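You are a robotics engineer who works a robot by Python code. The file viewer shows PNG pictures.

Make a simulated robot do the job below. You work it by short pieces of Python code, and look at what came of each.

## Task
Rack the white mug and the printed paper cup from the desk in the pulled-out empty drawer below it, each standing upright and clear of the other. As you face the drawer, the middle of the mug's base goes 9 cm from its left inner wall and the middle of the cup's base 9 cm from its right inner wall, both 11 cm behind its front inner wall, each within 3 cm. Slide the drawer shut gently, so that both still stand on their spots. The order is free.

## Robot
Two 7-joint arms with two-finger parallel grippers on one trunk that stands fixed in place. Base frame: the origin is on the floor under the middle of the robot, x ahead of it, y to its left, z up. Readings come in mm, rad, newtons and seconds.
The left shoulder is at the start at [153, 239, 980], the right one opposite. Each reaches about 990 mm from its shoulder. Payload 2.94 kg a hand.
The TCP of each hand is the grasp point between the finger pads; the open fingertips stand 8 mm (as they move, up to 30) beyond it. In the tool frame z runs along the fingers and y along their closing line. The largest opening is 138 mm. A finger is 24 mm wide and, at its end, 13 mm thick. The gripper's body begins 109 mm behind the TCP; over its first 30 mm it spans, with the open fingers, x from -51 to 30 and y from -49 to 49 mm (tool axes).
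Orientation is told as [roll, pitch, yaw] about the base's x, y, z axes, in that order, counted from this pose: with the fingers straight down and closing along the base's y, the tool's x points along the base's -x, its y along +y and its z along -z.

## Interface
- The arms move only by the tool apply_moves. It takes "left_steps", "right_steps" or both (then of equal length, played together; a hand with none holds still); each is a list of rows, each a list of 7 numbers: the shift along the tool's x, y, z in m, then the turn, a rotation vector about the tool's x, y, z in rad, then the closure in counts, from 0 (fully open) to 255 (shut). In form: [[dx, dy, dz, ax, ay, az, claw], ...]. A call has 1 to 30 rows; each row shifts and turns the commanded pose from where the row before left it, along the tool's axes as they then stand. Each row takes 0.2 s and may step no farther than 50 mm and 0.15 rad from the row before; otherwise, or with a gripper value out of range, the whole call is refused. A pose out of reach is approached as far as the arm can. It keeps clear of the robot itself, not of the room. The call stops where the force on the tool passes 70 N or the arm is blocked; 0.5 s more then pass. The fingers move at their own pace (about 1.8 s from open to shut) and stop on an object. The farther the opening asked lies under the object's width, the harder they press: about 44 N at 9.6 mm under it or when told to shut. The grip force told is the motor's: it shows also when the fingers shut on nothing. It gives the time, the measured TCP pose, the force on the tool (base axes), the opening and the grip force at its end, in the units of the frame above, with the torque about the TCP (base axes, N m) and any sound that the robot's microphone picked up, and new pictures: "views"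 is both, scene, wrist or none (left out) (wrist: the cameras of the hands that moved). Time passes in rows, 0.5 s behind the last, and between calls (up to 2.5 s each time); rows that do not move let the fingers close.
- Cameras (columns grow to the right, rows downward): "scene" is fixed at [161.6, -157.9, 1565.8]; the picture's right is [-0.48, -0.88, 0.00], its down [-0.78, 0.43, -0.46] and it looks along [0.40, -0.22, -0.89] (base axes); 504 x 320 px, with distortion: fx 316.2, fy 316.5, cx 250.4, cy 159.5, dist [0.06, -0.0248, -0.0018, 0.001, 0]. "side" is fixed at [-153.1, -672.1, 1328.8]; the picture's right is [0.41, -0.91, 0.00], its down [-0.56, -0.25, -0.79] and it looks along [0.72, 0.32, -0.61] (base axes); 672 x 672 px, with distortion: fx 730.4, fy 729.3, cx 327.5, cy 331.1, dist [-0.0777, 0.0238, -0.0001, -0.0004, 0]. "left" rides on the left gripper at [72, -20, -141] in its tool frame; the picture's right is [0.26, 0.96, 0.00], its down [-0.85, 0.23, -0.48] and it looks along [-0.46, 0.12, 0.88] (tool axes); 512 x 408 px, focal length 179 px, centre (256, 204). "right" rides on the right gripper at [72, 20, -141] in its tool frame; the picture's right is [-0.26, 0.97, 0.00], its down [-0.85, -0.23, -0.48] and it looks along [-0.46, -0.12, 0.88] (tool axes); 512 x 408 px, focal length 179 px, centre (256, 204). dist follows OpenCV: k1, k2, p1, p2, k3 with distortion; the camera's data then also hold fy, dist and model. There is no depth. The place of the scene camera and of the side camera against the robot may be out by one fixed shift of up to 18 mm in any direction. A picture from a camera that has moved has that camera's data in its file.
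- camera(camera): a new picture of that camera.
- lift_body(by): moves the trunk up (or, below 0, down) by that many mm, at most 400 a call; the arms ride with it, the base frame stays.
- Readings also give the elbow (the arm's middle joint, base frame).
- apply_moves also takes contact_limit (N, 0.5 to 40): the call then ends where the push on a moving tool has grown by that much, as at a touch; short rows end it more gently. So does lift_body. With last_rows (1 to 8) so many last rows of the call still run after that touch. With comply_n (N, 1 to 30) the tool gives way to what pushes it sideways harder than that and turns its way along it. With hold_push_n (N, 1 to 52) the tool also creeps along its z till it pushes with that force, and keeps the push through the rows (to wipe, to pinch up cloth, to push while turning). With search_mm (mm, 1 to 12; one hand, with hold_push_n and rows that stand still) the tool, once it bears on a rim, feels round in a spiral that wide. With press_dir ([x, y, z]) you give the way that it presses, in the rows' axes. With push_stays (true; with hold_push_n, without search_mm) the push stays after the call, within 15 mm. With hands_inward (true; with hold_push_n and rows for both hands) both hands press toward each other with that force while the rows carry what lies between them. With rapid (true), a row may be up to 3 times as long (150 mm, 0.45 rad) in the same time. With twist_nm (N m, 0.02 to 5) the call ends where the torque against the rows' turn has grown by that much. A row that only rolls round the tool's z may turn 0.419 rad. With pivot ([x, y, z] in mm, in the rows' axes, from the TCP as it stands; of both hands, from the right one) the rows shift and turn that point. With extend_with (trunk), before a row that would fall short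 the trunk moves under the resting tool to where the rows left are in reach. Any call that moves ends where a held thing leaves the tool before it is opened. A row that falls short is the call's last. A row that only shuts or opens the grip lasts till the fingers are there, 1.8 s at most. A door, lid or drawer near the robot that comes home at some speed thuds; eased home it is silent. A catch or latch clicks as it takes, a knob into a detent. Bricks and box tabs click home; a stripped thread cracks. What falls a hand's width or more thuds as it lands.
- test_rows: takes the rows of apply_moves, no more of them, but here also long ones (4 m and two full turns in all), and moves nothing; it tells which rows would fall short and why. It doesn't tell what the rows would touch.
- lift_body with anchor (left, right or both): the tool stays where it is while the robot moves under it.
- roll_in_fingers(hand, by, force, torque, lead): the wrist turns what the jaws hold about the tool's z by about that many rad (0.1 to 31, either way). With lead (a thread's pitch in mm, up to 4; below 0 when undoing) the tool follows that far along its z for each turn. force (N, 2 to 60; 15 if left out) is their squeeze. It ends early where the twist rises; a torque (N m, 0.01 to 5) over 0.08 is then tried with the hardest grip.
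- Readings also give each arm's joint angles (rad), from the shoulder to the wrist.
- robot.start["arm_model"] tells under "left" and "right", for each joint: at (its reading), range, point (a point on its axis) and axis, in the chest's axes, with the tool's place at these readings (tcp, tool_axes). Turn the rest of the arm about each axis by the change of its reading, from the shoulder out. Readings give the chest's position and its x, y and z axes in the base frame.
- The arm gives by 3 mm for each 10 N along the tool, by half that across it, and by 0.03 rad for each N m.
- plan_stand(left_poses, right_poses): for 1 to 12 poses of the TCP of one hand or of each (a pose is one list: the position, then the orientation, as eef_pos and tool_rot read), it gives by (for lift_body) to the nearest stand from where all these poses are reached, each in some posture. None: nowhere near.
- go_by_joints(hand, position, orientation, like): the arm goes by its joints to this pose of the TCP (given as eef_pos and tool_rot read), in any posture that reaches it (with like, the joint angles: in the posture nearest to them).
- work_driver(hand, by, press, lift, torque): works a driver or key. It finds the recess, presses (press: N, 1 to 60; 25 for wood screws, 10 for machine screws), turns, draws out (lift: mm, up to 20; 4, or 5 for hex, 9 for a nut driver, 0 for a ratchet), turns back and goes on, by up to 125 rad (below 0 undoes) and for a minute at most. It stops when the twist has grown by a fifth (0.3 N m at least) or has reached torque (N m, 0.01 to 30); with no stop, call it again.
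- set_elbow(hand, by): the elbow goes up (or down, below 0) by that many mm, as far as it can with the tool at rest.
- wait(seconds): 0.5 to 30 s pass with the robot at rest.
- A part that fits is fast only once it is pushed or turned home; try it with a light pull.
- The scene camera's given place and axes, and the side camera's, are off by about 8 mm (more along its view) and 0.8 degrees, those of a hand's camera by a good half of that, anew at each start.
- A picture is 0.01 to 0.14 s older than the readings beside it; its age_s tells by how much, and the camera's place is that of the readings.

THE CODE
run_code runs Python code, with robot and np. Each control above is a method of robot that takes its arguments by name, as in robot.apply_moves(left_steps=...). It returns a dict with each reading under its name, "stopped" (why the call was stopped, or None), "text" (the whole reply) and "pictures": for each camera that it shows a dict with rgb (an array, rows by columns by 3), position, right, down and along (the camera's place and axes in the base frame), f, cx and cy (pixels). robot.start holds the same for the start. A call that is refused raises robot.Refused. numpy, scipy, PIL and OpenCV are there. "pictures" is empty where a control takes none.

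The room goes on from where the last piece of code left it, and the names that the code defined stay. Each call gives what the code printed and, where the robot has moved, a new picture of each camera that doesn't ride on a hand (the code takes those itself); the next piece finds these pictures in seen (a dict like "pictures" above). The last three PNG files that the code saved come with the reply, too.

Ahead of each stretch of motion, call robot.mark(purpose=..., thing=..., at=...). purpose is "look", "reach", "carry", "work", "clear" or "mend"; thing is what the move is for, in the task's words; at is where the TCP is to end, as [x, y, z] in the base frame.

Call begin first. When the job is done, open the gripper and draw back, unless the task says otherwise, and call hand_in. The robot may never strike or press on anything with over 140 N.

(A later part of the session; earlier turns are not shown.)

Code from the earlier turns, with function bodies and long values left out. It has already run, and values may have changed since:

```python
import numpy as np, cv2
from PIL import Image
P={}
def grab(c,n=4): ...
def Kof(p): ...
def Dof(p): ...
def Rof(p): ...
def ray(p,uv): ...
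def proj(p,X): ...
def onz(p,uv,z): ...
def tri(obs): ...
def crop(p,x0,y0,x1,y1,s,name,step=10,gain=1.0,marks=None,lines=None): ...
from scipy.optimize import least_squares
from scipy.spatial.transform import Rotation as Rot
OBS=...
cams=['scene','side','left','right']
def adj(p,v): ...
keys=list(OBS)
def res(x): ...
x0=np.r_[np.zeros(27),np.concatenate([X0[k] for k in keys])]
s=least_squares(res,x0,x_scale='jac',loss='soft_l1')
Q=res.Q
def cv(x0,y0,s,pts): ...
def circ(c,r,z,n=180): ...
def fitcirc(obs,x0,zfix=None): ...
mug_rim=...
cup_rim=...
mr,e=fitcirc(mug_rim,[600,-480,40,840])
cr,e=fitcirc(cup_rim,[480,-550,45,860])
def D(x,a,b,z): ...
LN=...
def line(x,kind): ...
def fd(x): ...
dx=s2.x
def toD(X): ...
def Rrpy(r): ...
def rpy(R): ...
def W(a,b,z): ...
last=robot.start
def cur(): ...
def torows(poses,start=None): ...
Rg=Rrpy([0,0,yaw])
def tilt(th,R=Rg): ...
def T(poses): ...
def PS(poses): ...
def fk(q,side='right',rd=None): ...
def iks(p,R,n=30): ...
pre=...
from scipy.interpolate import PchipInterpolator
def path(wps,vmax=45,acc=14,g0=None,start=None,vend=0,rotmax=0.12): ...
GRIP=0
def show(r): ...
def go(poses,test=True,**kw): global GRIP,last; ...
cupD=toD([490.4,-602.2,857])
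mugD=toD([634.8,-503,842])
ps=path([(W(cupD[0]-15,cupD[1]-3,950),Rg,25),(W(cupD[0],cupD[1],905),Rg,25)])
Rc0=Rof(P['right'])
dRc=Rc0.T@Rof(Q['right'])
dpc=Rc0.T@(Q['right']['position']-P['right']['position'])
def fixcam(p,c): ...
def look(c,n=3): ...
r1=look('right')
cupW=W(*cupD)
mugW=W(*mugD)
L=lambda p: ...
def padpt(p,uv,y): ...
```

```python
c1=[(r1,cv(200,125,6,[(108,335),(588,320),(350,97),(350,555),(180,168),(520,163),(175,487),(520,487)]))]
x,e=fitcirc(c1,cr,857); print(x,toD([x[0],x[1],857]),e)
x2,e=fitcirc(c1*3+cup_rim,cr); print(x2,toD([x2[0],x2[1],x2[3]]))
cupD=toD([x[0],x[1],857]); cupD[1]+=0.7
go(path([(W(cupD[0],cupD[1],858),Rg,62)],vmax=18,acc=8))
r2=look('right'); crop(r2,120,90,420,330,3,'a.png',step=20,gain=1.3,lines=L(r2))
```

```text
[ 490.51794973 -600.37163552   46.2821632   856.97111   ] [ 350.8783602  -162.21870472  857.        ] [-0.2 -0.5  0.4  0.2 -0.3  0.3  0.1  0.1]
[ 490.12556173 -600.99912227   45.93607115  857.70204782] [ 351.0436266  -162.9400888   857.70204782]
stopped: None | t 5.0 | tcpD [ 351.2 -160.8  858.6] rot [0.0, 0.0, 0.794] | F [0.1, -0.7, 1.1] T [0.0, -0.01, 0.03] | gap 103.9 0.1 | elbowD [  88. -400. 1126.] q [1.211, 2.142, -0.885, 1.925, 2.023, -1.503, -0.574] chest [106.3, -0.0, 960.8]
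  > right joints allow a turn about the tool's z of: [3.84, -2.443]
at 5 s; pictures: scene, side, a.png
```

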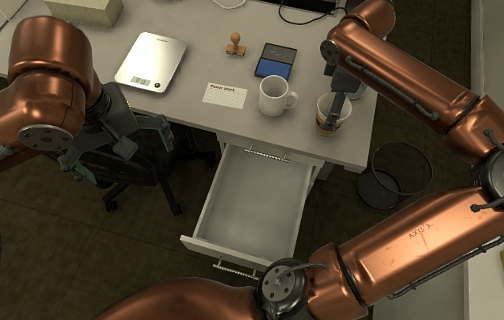

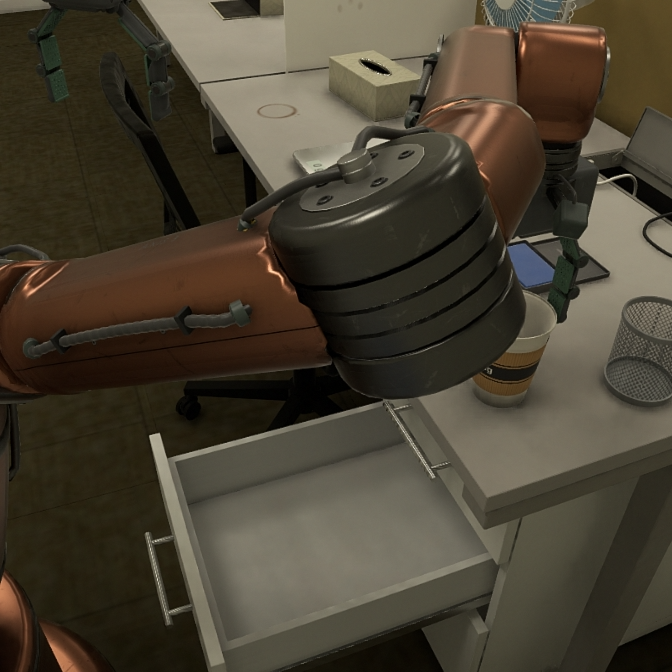

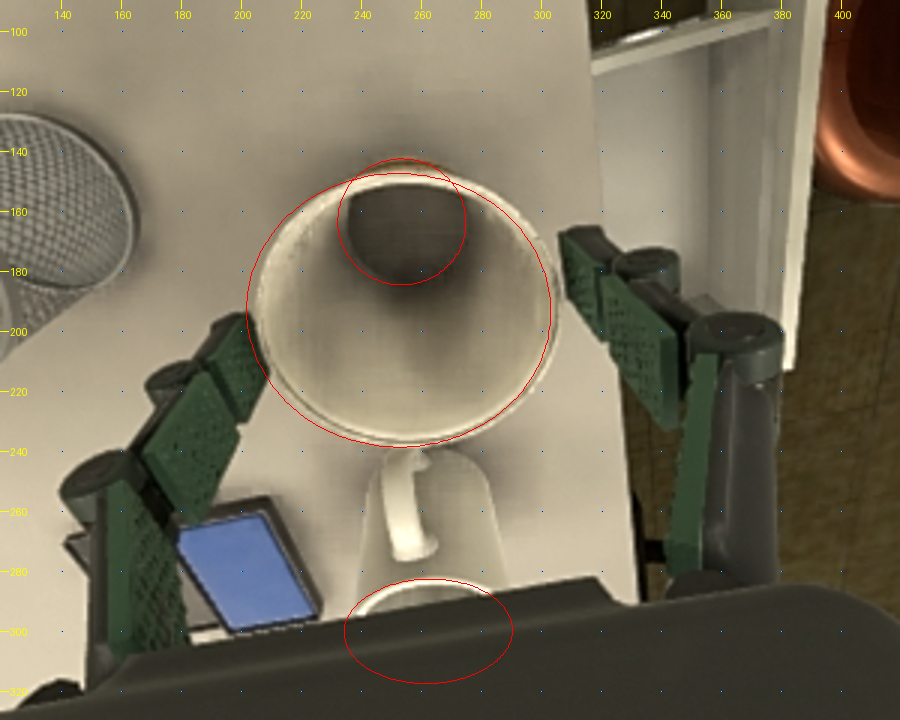

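```python
for uv in cv(120,90,3,[(562,240),(567,297),(600,275),(601,340)]): print(padpt(r2,uv,52))
p,R=cur()
go([(p,R,76),(p,R,90)],test=False)
r3=look('right'); crop(r3,120,90,420,330,3,'a.png',step=20,gain=1.3)
```

```text
[15.4 52.   7.6]
[-5.3 52.  11.7]
[ 18.7  52.  -28.5]
[ -1.9  52.  -23.2]
stopped: None | t 6.0 | tcpD [ 352.  -160.4  856.3] rot [0.002, 0.0, 0.794] | F [0.4, -0.1, -0.6] T [-0.01, -0.06, -0.02] | gap 89.3 0.1 | elbowD [  86. -401. 1126.] q [1.211, 2.14, -0.885, 1.923, 2.021, -1.503, -0.574] chest [106.4, -0.0, 960.8]
  > right joints allow a turn about the tool's z of: [3.84, -2.443]
at 6 s; pictures: scene, side, a.png
```

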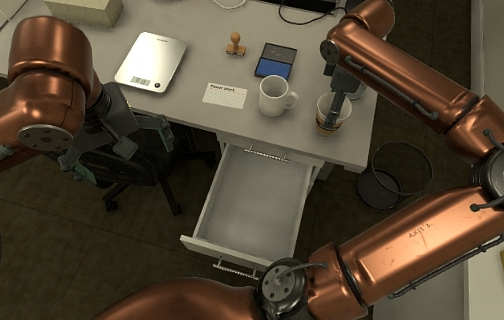

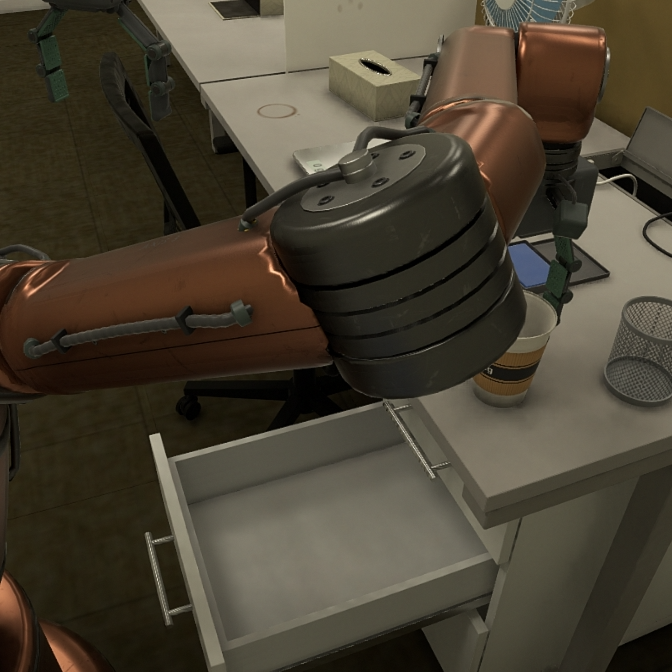

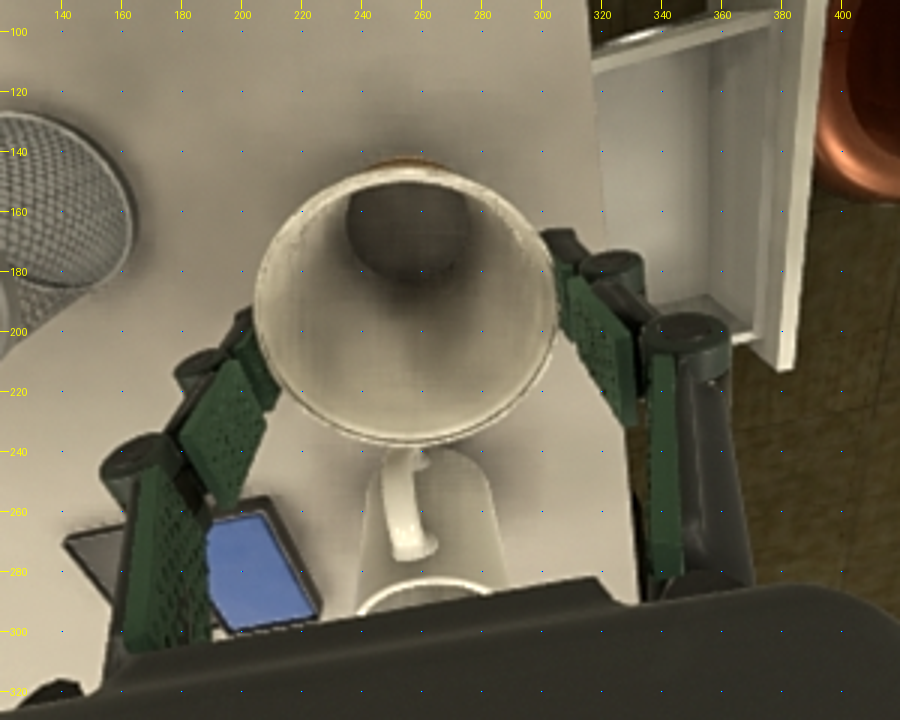

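```python
p,R=cur()
go([(p,R,97)],test=False)
r3=look('right'); crop(r3,120,90,420,330,3,'a.png',step=20,gain=1.3)
```

```text
stopped: None | t 7.0 | tcpD [ 352.2 -160.6  856.8] rot [0.002, -0.001, 0.794] | F [-0.7, -0.5, 1.0] T [-0.01, -0.02, 0.01] | gap 85.2 1.2 | elbowD [  86. -401. 1126.] q [1.211, 2.14, -0.885, 1.922, 2.023, -1.503, -0.574] chest [106.4, -0.0, 960.8]
  > right joints allow a turn about the tool's z of: [3.84, -2.443]
at 7 s; pictures: scene, side, a.png
```

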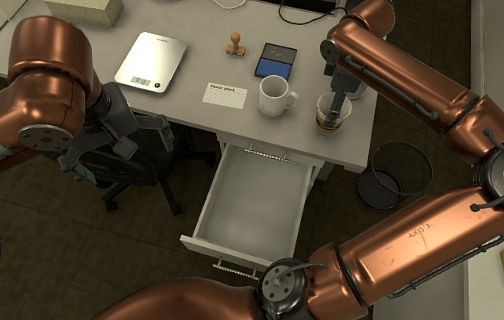

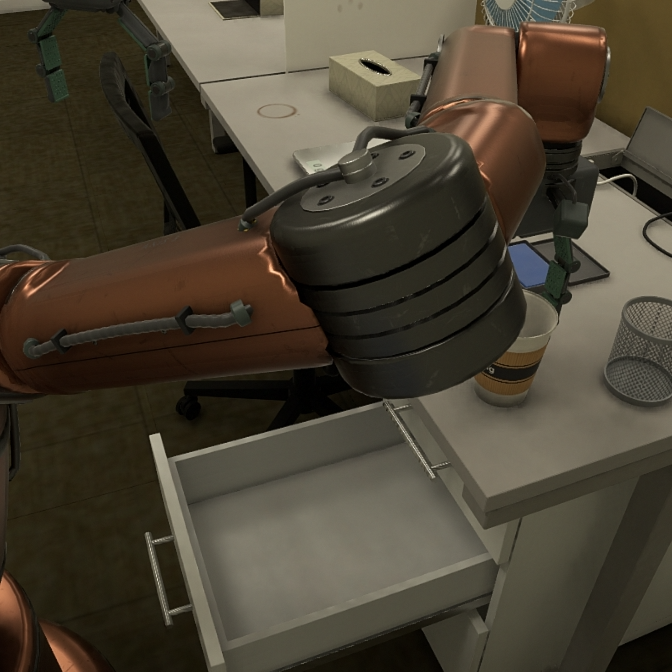

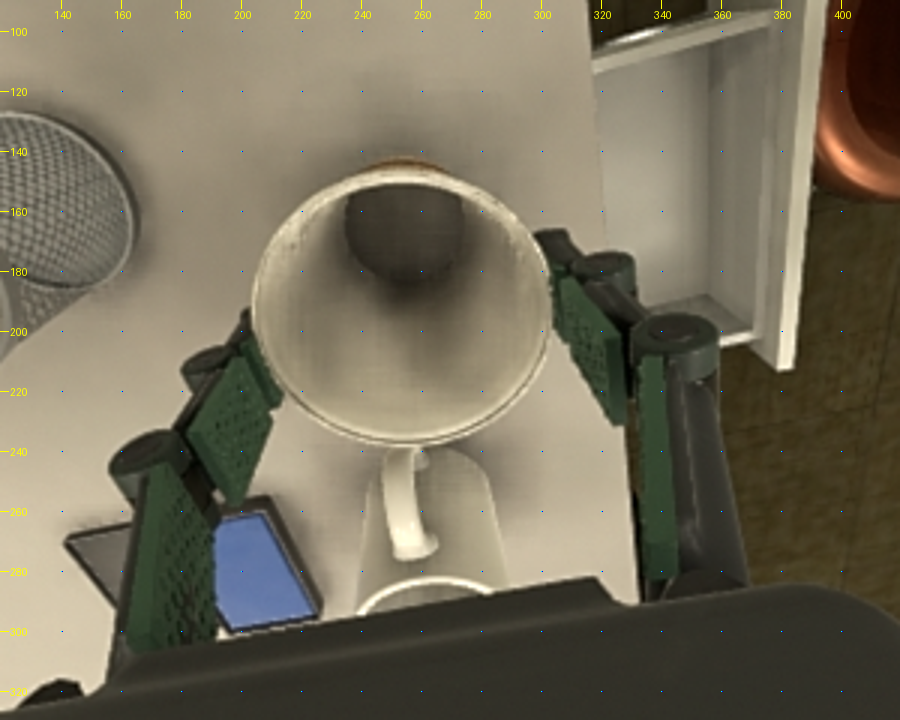

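```python
p,R=cur()
go([(p,R,102)],test=False)
r3=look('right'); crop(r3,120,90,420,330,3,'a.png',step=20,gain=1.3)
g=GRIP
wp1=[(W(345,-159,882),Rg,g),(W(250,-85,892),Rg,g),(W(158,0,868),Rg,g),(W(148,32,780),Rg,g),(W(146,36,690),Rg,g),(W(138,10,590),Rg,g)]
wp2=[(W(118,-55,490),Rg,g),(W(110,-77,440),Rg,g)]
ps=path(wp1+wp2,vmax=40,acc=10); print(len(ps)); T(ps)
```

```text
stopped: None | t 7.5 | tcpD [ 351.7 -160.8  856.7] rot [0.002, -0.001, 0.794] | F [0.0, -0.3, 1.0] T [0.02, -0.03, -0.02] | gap 83.2 3.0 | elbowD [  86. -400. 1127.] q [1.211, 2.142, -0.885, 1.923, 2.023, -1.501, -0.574] chest [106.3, 0.1, 960.9]
  > right joints allow a turn about the tool's z of: [3.84, -2.443]
23
every row is in reach
at 8 s; pictures: scene, side, a.png
```

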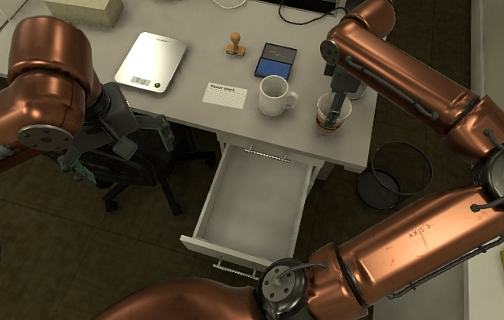

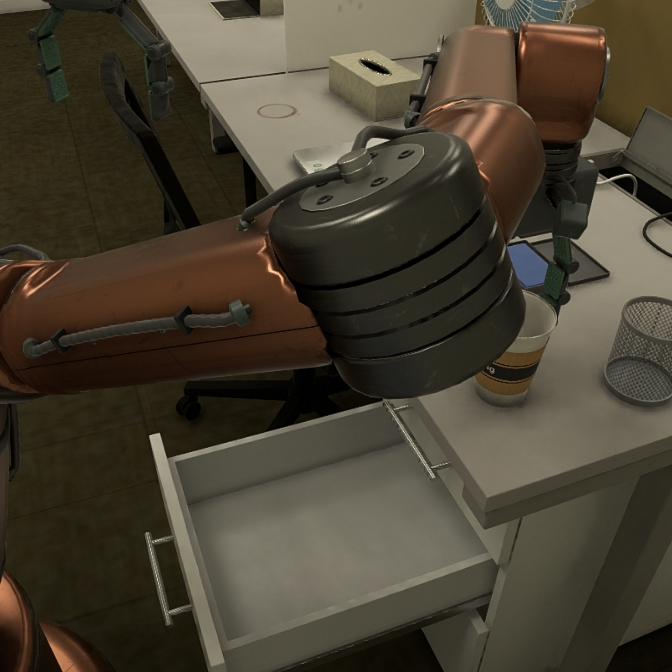

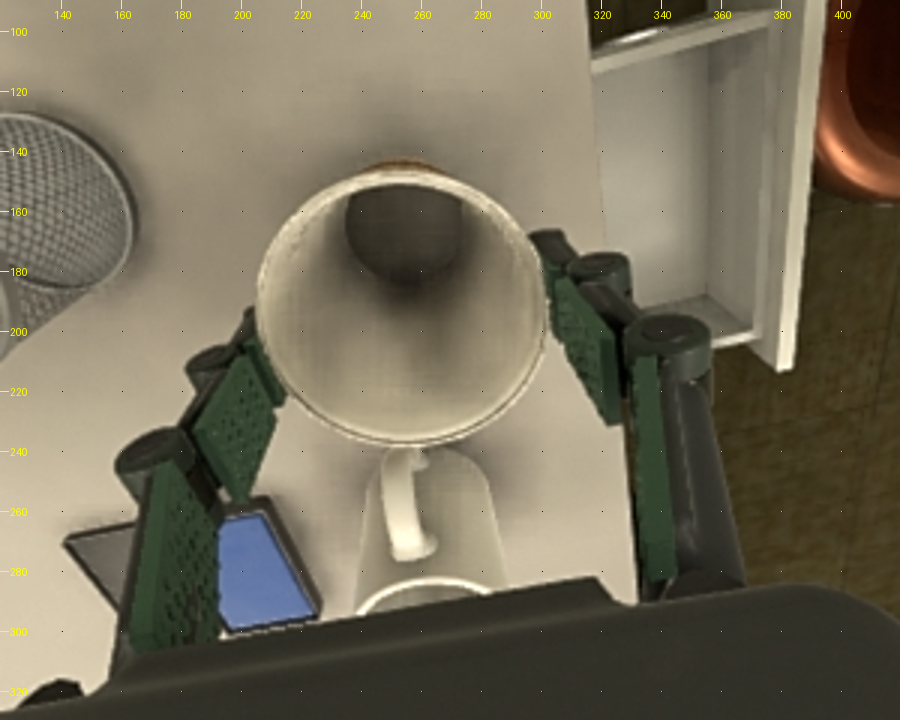

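```python
X,e=tri([(Q['scene'],np.array([463.5,207])),(Q['right'],np.array([95.5,84]))]); print('cabinet corner',X.round(0),toD(X).round(0),e)
cupGoal=np.array([110,-dx[3]/2+90])
if toD(X)[1]<-520:
    robot.mark(purpose='carry',thing='printed paper cup',at=W(*cupGoal,417).tolist())
    go(ps)
    r4=look('right'); s4=look('side'); c4=look('scene')
    def DL(p):
        out=[]
        for k in ['Ltop','Rtop','Ftop','Lfloor','Rfloor','Ffloor']:
            A,B=line(dx,k); out.append(proj(p,np.linspace(A,B,30)))
        return out
    crop(r4,0,0,512,408,2,'a.png',step=40,gain=1.3,lines=DL(r4))
```

```text
cabinet corner [ 118. -795.  714.] [ 225. -563.  714.] [array([-0.3,  0.1]), array([-0.4, -0.1])]
stopped: None | t 12.7 | tcpD [108.5 -76.7 442.1] rot [-0.002, 0.002, 0.784] | F [-0.5, -0.2, -0.4] T [-0.04, -0.02, -0.02] | gap 83.2 1.1 | elbowD [  92. -416.  810.] q [0.075, 1.239, -0.581, 2.363, 0.728, -1.312, 0.215] chest [106.4, -0.0, 960.7]
  > right joints allow a turn about the tool's z of: [4.014, -3.491]
at 13 s; pictures: scene, side, a.png
```

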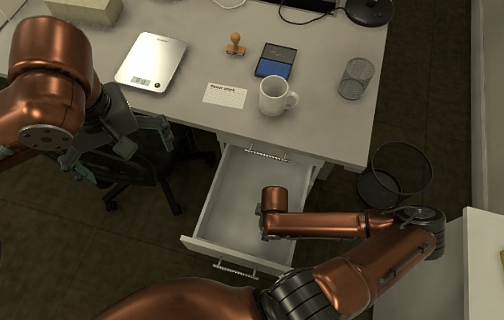

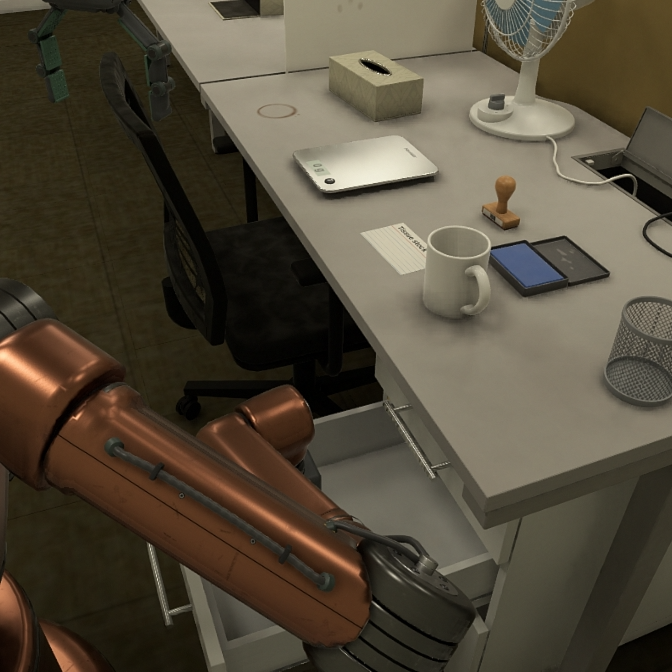

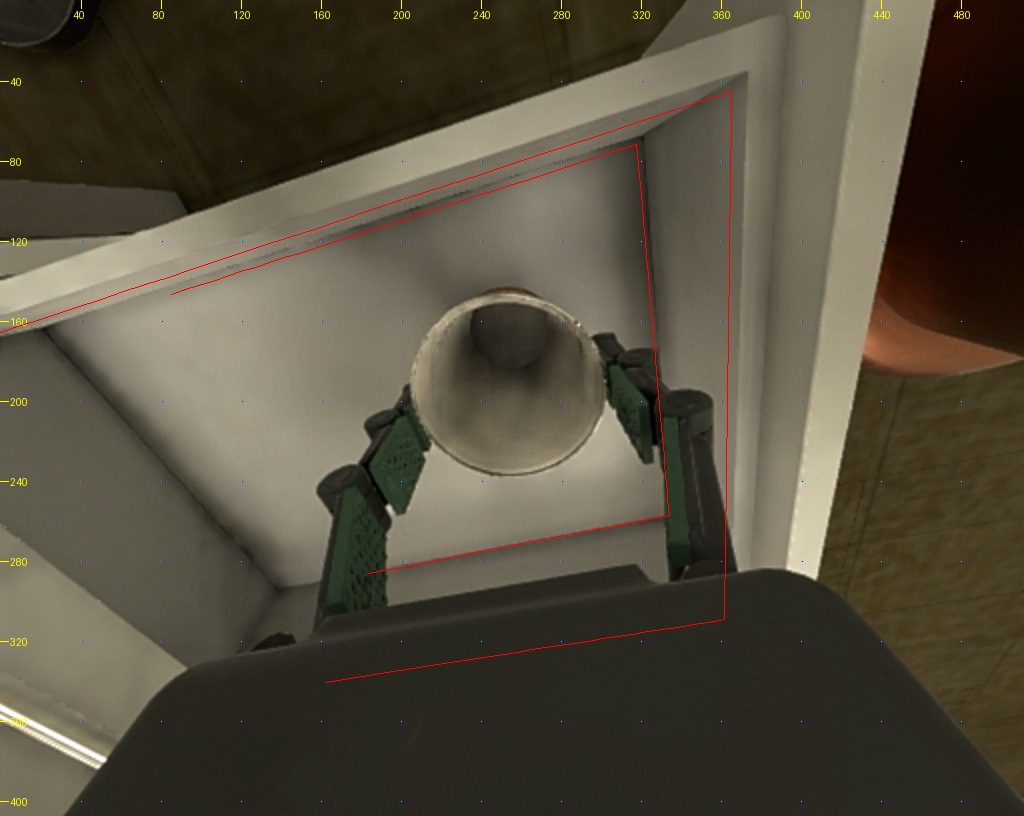

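```python
crop(r4,240,0,480,150,5,'a.png',gain=1.8)
crop(r4,0,130,340,320,4,'b.png',step=20,gain=1.8)
crop(r3,305,60,425,225,6,'c.png',gain=1.6)
```

```text
at 13 s; pictures: a.png, b.png, c.png
```

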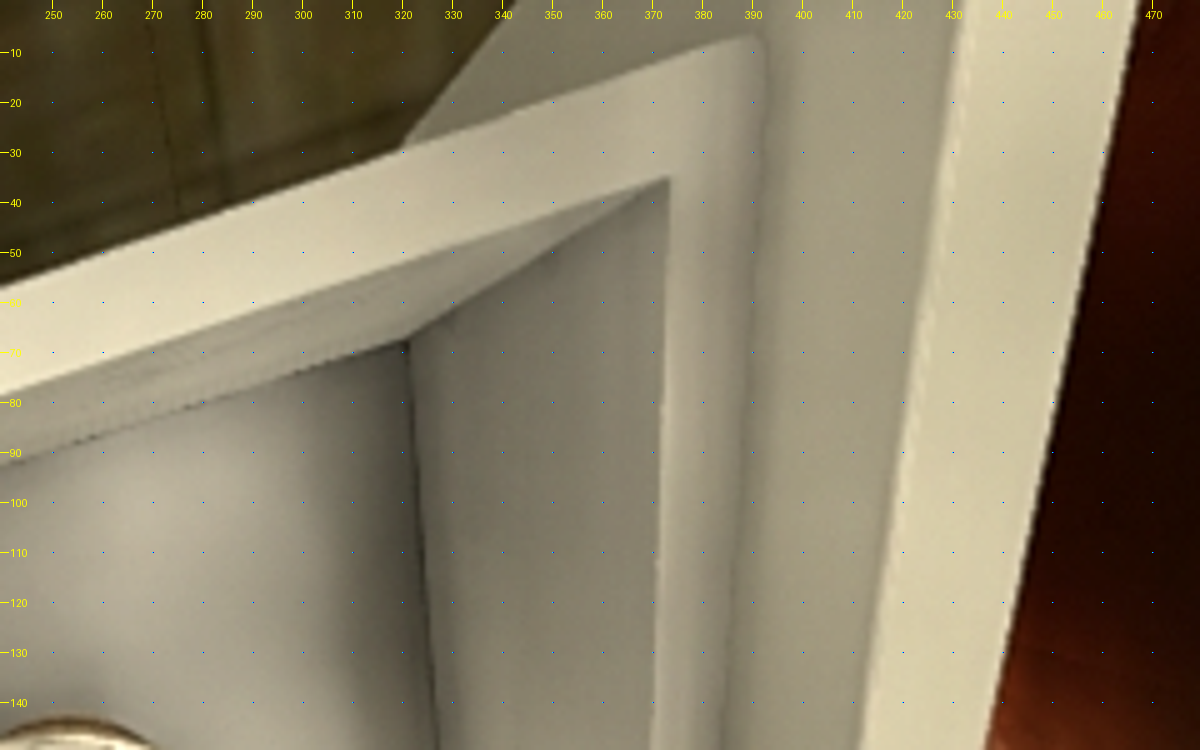

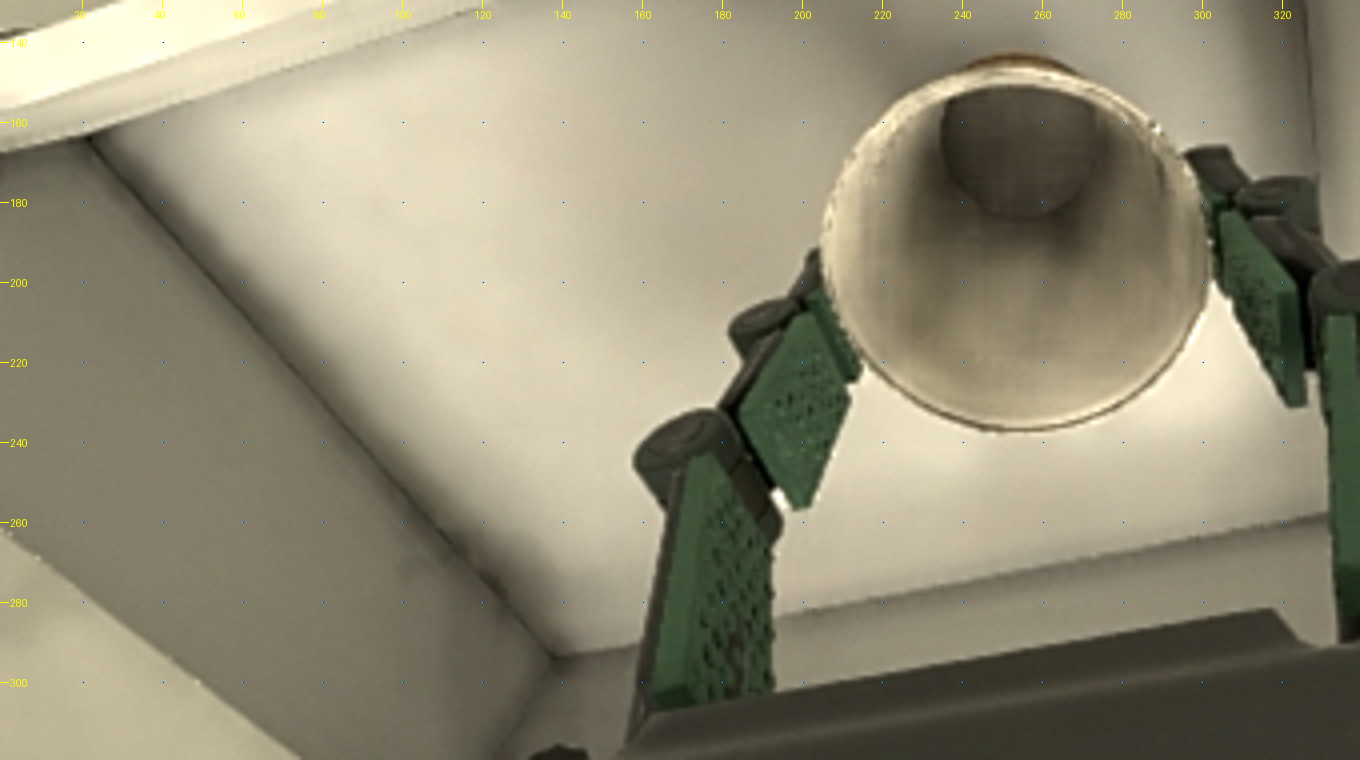

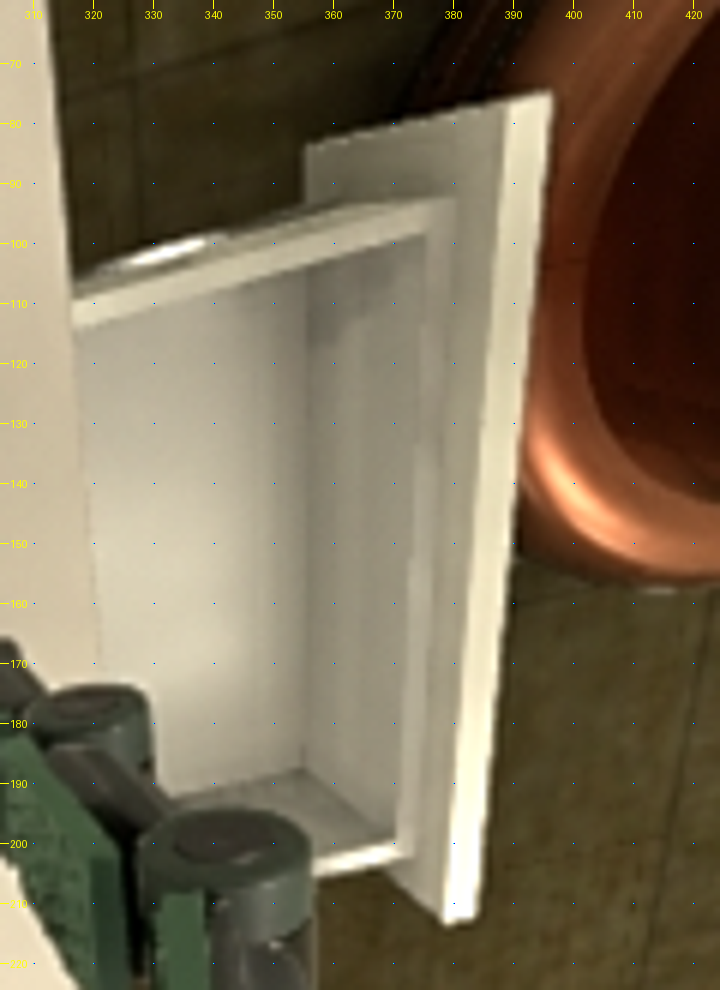

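```python
RAW={c:P[c] for c in cams}; RAW.update({'r1':r1['raw'],'r2':r2['raw'],'r3':r3['raw'],'r4':r4['raw']})
LN2=[l for l in LN if not (l[0]=='right' and l[1]=='Rtop')]+[
('r4','Rtop',cv(240,0,5,[(670,177),(0,395)])+cv(0,130,4,[(0,110)])),
('r4','Ftop',cv(240,0,5,[(670,177),(651,748)])),
('r4','Rfloor',cv(240,0,5,[(409,339),(0,465)])+cv(0,130,4,[(88,136)])),
('r4','Ffloor',cv(240,0,5,[(409,339),(439,748)])),
('r4','Lfloor',cv(0,130,4,[(557,657),(790,615),(1320,514)])),
('r3','Rtop',cv(305,60,6,[(426,232),(75,328)])),
('r3','Ftop',cv(305,60,6,[(426,232),(395,842)])),
('r3','Ltop',cv(305,60,6,[(395,842),(315,859)])),
('r3','Ffloor',cv(305,60,6,[(304,768),(305,280)])),
('r3','Lfloor',cv(305,60,6,[(304,768),(185,798)])),
]
OB2={k:dict(v) for k,v in OBS.items()}
for k,pt in {'fpRo':(553,90),'fpRi':(505,100),'fpLo':(477,918),'fpLi':(444,925),'inR':(426,232),'inL':(395,842)}.items(): OB2[k]['r3']=cv(305,60,6,[pt])[0]
OB2['inR']['r4']=cv(240,0,5,[(670,177)])[0]
OB2['desk']['r1']=cv(60,40,3,[(720,1)])[0]
OB2['inkL']['r1']=cv(60,40,3,[(354,739)])[0]
OB2['inkR']['r3']=cv(120,90,3,[(63,541)])[0]
CR=[('side',cup_rim[0][1]),('scene',cup_rim[1][1]),('right',cup_rim[2][1]),('r1',c1[0][1]),('r2',cv(120,90,3,[(256,310),(560,300),(405,173),(405,445)]))]
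MR=[(c,m[1]) for c,m in zip(['side','scene','right','left'],mug_rim)]+[('r1',cv(200,125,6,[(252,905),(400,798),(290,832),(490,830),(295,972)]))]
def mk(x):
    C={}
    for i,c in enumerate(cams):
        v=x[6*i:6*i+6].copy()
        if i<2: v[:3]+=x[24:27]
        C[c]=adj(P[c],v)
    dR=Rc0.T@Rof(C['right']); dp=Rc0.T@(C['right']['position']-P['right']['position'])
    for j,c in enumerate(EX):
        q=dict(RAW[c]); R=Rof(q); q['position']=np.array(q['position'])+R@dp; q['right'],q['down'],q['along']=(R@dR).T
        C[c]=adj(q,x[NB+6*j:NB+6*j+6])
    return C,dR,dp
EX=['r1','r2','r3','r4']; NP=27+3*len(keys); NB=NP+14
def res2(x):
    r=[]
    for i in range(4):
        s_=(5,0.008) if i<2 else (2.7,0.005); r+=list(x[6*i:6*i+3]/s_[0])+list(x[6*i+3:6*i+6]/s_[1])
    r+=list(x[24:27]/8)
    for j in range(len(EX)): r+=list(x[NB+6*j:NB+6*j+3]/0.8)+list(x[NB+6*j+3:NB+6*j+6]/0.002)
    C,_,_=mk(x)
    for j,k in enumerate(keys):
        for c,uv in OB2[k].items(): r+=list((proj(C[c],x[27+3*j:30+3*j])[0]-uv)/0.5)
    d_=x[NP:NP+6]
    for c,k,pts in LN2:
        A,B=line(d_,k)
        for uv in pts:
            o,d=ray(C[c],uv); n=np.cross(A-o,B-o); n/=np.linalg.norm(n); r.append(n@d*C[c]['f']/0.5)
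    for ob,cc in ((CR,x[NP+6:NP+10]),(MR,x[NP+10:NP+14])):
        for c,pts in ob:
            for uv in pts: r.append((np.linalg.norm(onz(C[c],uv,cc[3])[:2]-cc[:2])-cc[2])/(0.6 if c in EX else 1.3))
    return np.array(r)
x0=np.r_[s.x if len(s.x)==NP else x0,dx,cr,mr,np.zeros(6*len(EX))]
s3=least_squares(res2,x0,x_scale='jac',loss='soft_l1',max_nfev=25)
xx=s3.x; C,dR_,dp_=mk(xx); print(s3.cost,len(s3.fun),dp_,Rot.from_matrix(dR_).as_rotvec())
dx2=xx[NP:NP+6]; print(dx2,np.degrees(dx2[2]),toD([dx2[0],dx2[1],0])); print('cup',xx[NP+6:NP+10],'mug',xx[NP+10:NP+14])
XB={k:xx[27+3*j:30+3*j] for j,k in enumerate(keys)}
for k in keys: print(k,toD(XB[k]).round(1))
cov=np.linalg.inv(s3.jac.T@s3.jac); print(np.sqrt(np.diag(cov))[NP:NP+14].round(2))
```

```text
48.98406762294853 338 [ 0.197491    1.54626007 -5.16298364] [ 0.0022756   0.00387741 -0.00286143]
[ 350.81251066 -240.15090153   -0.78537389  331.44282531  423.6394268
  310.2946439 ] -44.99860926333208 [-2.41204713 -5.81386147  0.        ]
cup [ 488.8223052  -601.4712415    45.64375956  858.88622738] mug [ 631.47195338 -503.45438529   40.23288664  842.03569612]
fpLo [-31.8 203.2 456.7]
fpLi [-14.1 204.  454.9]
fpRo [ -33.4 -214.9  454.3]
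fpRi [ -16.7 -215.1  453.5]
hL [-70.9  79.2 368. ]
hR [-70.7 -90.  373. ]
hjL [-70.4  58.6 370.8]
hjR [-70.6 -69.9 370.2]
uL [331.5  79.4 514.3]
uR [328.1 -89.4 519.9]
ujL [331.1  59.7 515.9]
ujR [329.8 -69.1 516.7]
inL [ -2.1 159.1 423.3]
inR [  -2.8 -171.2  423.4]
desk [ 258.  -297.4  747.3]
cFL [413.7 222.  747.7]
cFR [421.3  94.7 749.2]
cNR [347.7  89.6 747.5]
cNL [338.8 217.  746.7]
btn [344.  360.4 767.2]
knob [561.  174.5 808.6]
inkL [622.2  88.3 753.8]
inkR [621.9 -18.4 753.5]
[1.48 1.58 0.   1.31 4.18 4.38 1.37 1.39 0.3  3.83 1.5  1.39 0.28 3.8 ]
at 13 s; pictures: none, as the robot has not moved
```

```python
dx=dx2; dRc,dpc=dR_,dp_
for c in cams: Q[c]=C[c]
din=np.array([np.cos(dx[2]),np.sin(dx[2]),0]); dl=np.array([-din[1],din[0],0]); O=np.r_[dx[:2],0]
Rg=Rrpy([0,0,dx[2]+np.pi/2])
cupGoal=np.array([110,-dx[3]/2+90]); mugGoal=np.array([110,dx[3]/2-90]); mugD=toD([*xx[NP+10:NP+12],xx[NP+13]]); print(cupGoal,mugGoal,mugD)
robot.mark(purpose='carry',thing='printed paper cup',at=W(*cupGoal,418).tolist())
go(path([(W(*cupGoal,428),Rg,GRIP),(W(*cupGoal,418),Rg,GRIP)],vmax=5,acc=2.5),contact_limit=3)
r5=look('right'); crop(r5,0,0,512,408,2,'a.png',step=40,gain=1.3,lines=DL(r5))
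im=np.hstack([r4['rgb'][130:250,190:320],r5['rgb'][130:250,190:320]]); Image.fromarray(np.clip(im*1.6,0,255).astype(np.uint8)).resize((1300,600),Image.BICUBIC).save('b.png')
```

```text
[110.         -75.72141265] [110.          75.72141265] [384.6401718   12.26317993 842.03569612]
stopped: stopped in row 7 (right hand): the force on the tool changed by as much as was asked; the commanded pose now lies on the row's line, as far along as the tool got | t 15.0 | tcpD [110.8 -74.8 420.2] rot [-0.002, 0.002, 0.784] | F [-0.6, -0.4, -0.1] T [-0.02, 0.01, 0.0] | gap 82.5 1.3 | elbowD [  87. -410.  799.] q [0.068, 1.204, -0.613, 2.311, 0.682, -1.281, 0.194] chest [106.4, 0.1, 960.7]
  > right joints allow a turn about the tool's z of: [4.014, -3.665]
  > stopped in row 7 (right hand): the force on the tool changed by as much as was asked; the commanded pose now lies on the row's line, as far along as the tool got
at 15 s; pictures: scene, side, a.png, b.png
```

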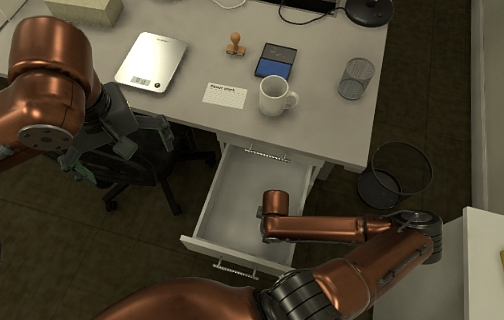

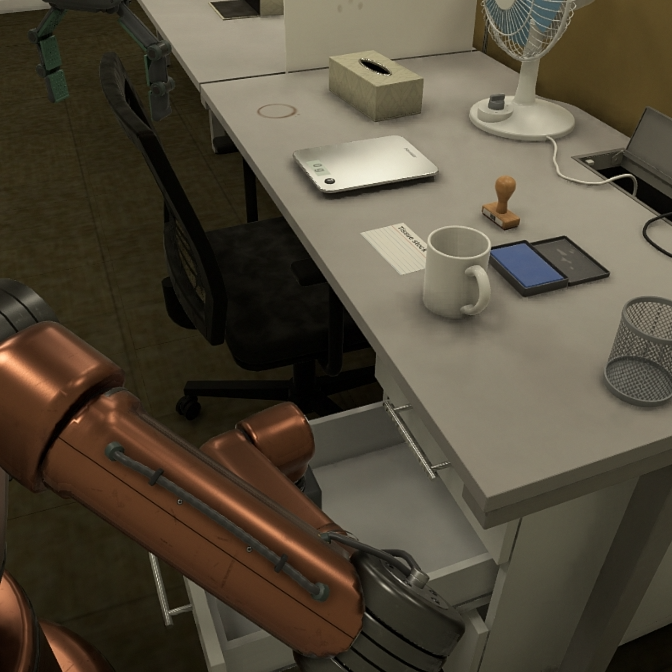

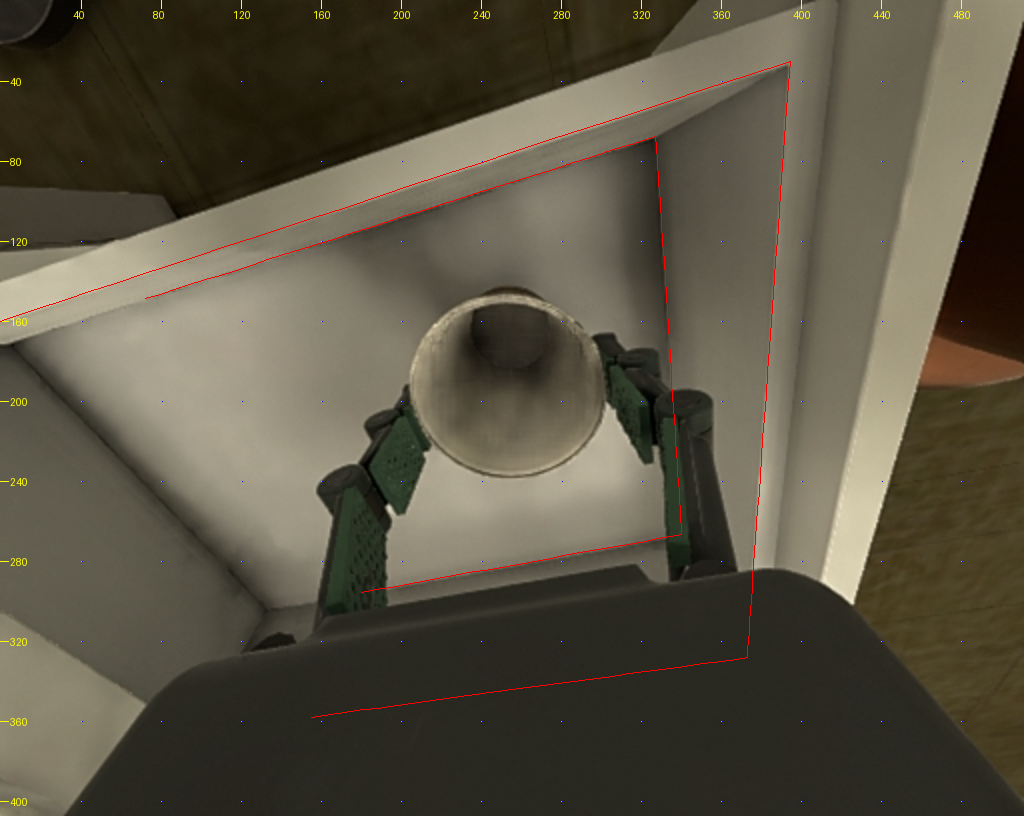

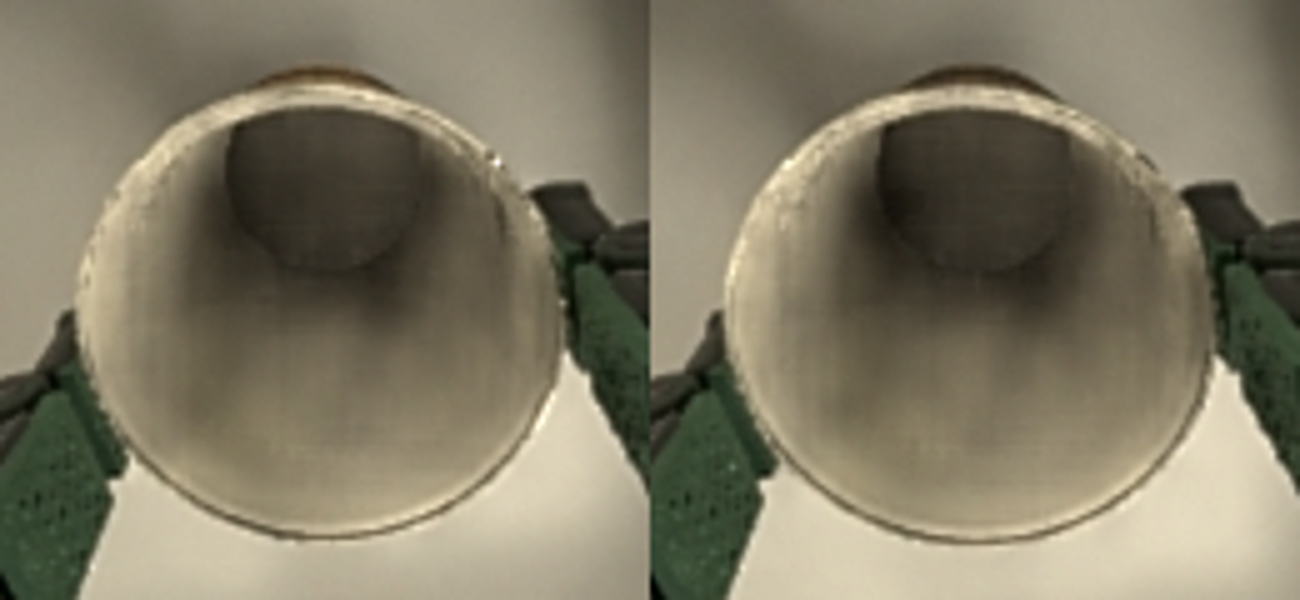

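```python
p,R=cur()
robot.mark(purpose='clear',thing='printed paper cup',at=W(112,-72,470).tolist())
go([(p,R,75),(p,R,45)]+path([(W(111,-75,450),Rg,45),(W(112,-72,470),Rg,45)],g0=45,vmax=25,acc=12))
r6=look('right')
CL=lambda p:[proj(p,circ(W(*cupGoal,0),45.7,422)),proj(p,circ(W(*cupGoal,0),31,311))]
crop(r6,0,0,512,408,2,'a.png',step=40,gain=1.3,lines=DL(r6)+CL(r6))
g=50
ps=path([(W(124,-35,520),Rg,45),(W(140,16,590),Rg,45),(W(148,42,690),Rg,45),(W(152,40,790),Rg,45),(W(205,30,880),Rg,45),(W(320,16,903),Rg,45),(W(mugD[0],mugD[1],885),Rg,45)],vmax=46,acc=14); print(len(ps)); T(ps)
```

```text
stopped: None | t 17.6 | tcpD [112.7 -72.5 468.3] rot [-0.002, 0.002, 0.784] | F [0.1, 0.3, -0.1] T [0.01, 0.01, -0.01] | gap 113.6 0.1 | elbowD [ 103. -413.  833.] q [0.061, 1.297, -0.532, 2.423, 0.78, -1.323, 0.236] chest [106.4, 0.1, 960.7]
  > right joints allow a turn about the tool's z of: [3.491, -3.491]
18
every row is in reach
at 18 s; pictures: scene, side, a.png
```

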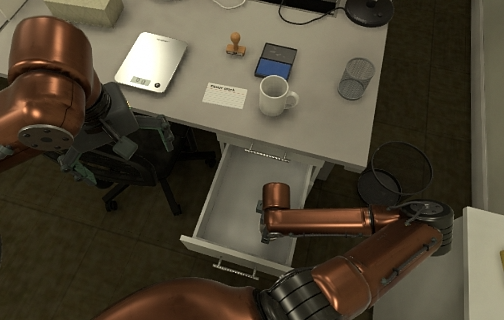

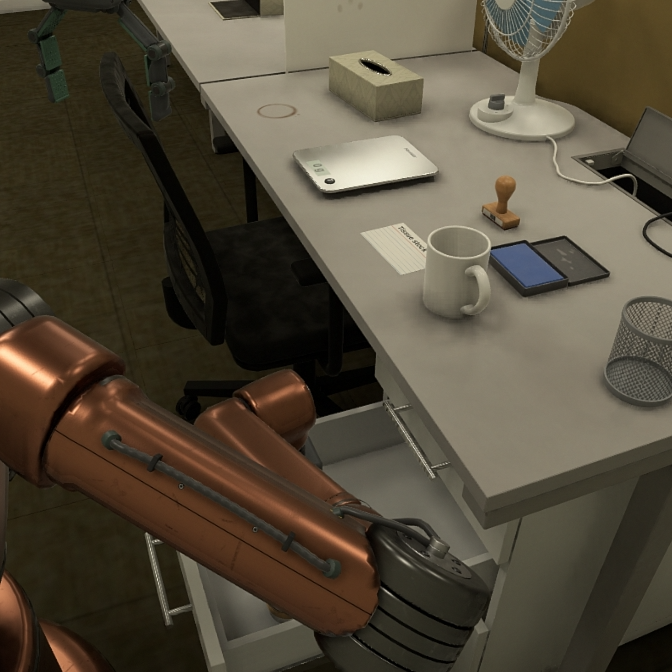

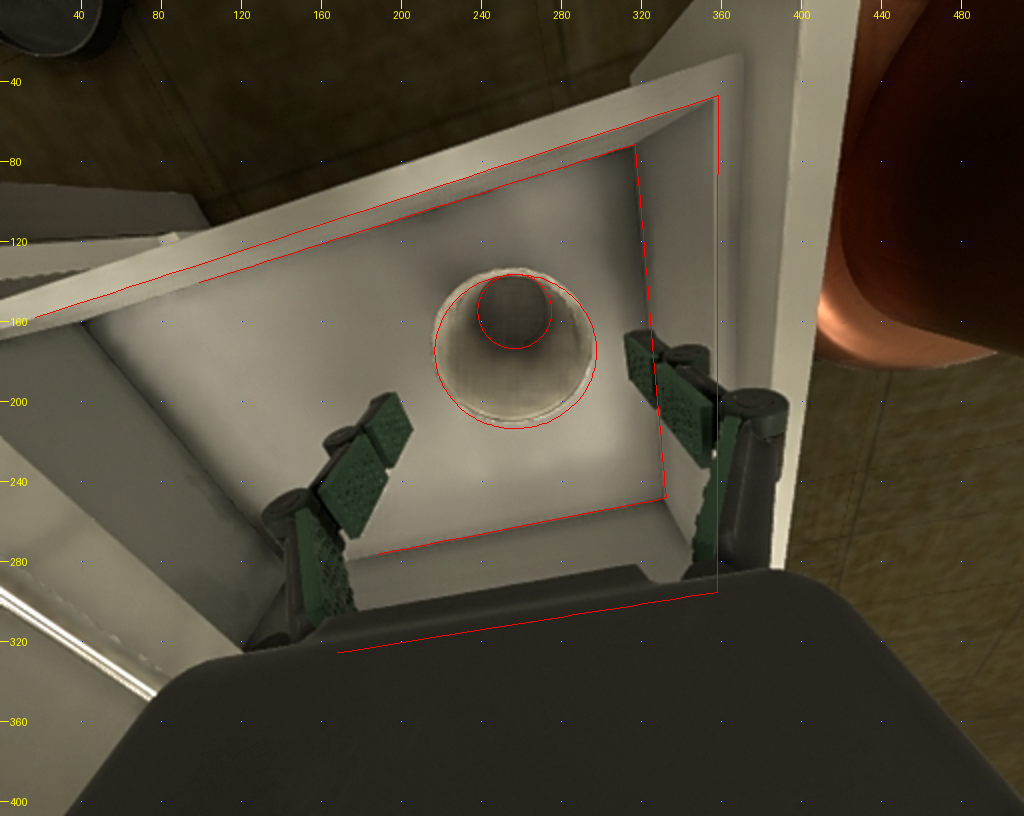

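```python
ps=path([(W(124,-35,520),Rg,45),(W(140,16,590),Rg,45),(W(148,42,690),Rg,45),(W(152,40,790),Rg,45),(W(205,30,875),Rg,45),(W(320,16,903),Rg,45),(W(mugD[0],mugD[1],880),Rg,45),(W(mugD[0],mugD[1],826),Rg,45)],vmax=46,acc=8); print(len(ps))
robot.mark(purpose='reach',thing='white mug',at=W(mugD[0],mugD[1],826).tolist())
go(ps)
r7=look('right'); mugW=W(*mugD)
crop(r7,100,80,420,330,3,'a.png',step=20,gain=1.3,lines=[proj(r7,circ(mugW,40.2,842))])
```

```text
21
stopped: None | t 22.1 | tcpD [385.6  13.  824.7] rot [0.005, -0.004, 0.791] | F [1.1, -0.1, -0.1] T [-0.01, -0.02, 0.03] | gap 113.6 0.1 | elbowD [ 204. -292. 1010.] q [1.223, 1.602, -0.641, 1.759, 1.737, -1.765, -0.267] chest [107.8, 0.0, 959.7]
  > right joints allow a turn about the tool's z of: [3.142, -2.618]
at 22 s; pictures: scene, side, a.png
```

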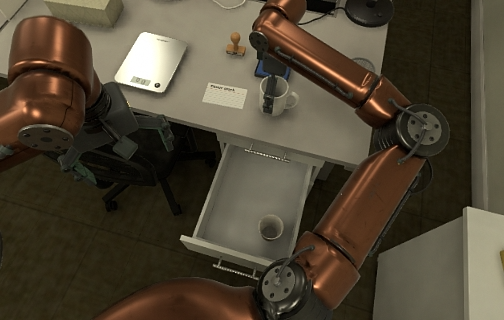

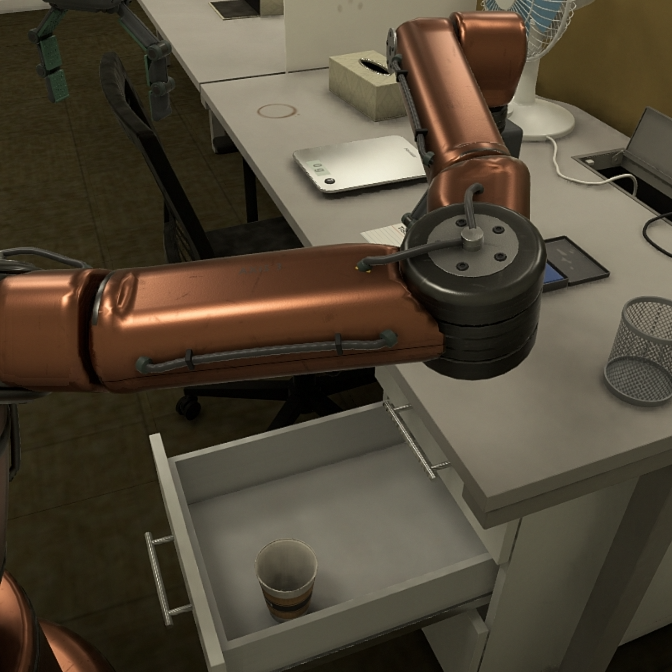

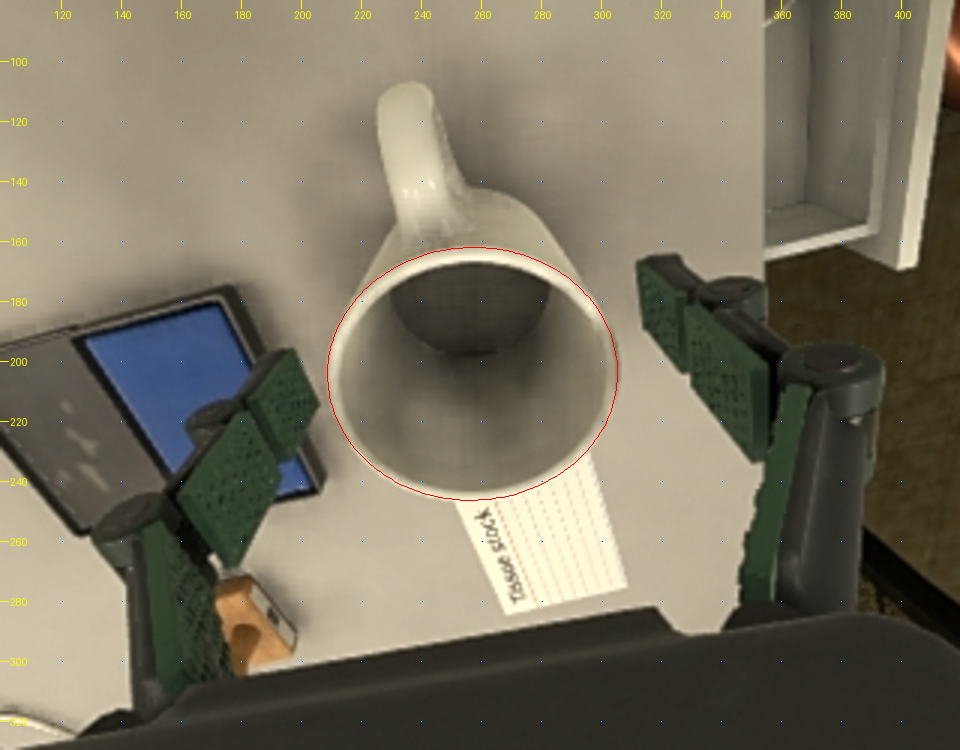

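```python
p,R=cur()
go([(p,R,90),(p,R,125)],test=False)
zg=cur()[0][2]; g=GRIP
r8=look('right'); crop(r8,100,80,420,330,3,'a.png',step=20,gain=1.3,lines=[proj(r8,circ(mugW,40.2,842))])
zdown=zg-(856.7-420.8); print(zdown)
ps=path([(W(378,14,850),Rg,g),(W(270,30,866),Rg,g),(W(165,50,840),Rg,g),(W(142,62,740),Rg,g),(W(122,74,560),Rg,g),(W(110,77,450),Rg,g),(W(110,77,zdown+10),Rg,g)],vmax=42,acc=9); print(len(ps)); T(ps)
```

```text
stopped: None | t 23.7 | tcpD [385.1  13.2 824.6] rot [0.005, -0.004, 0.791] | F [0.0, 0.5, -0.6] T [0.0, 0.02, -0.03] | gap 76.5 23.8 | elbowD [ 207. -289. 1012.] q [1.225, 1.599, -0.641, 1.758, 1.737, -1.766, -0.267] chest [107.8, 0.0, 959.7]
  > right joints allow a turn about the tool's z of: [3.142, -2.618]
388.7
22
every row is in reach
at 24 s; pictures: scene, side, a.png
```

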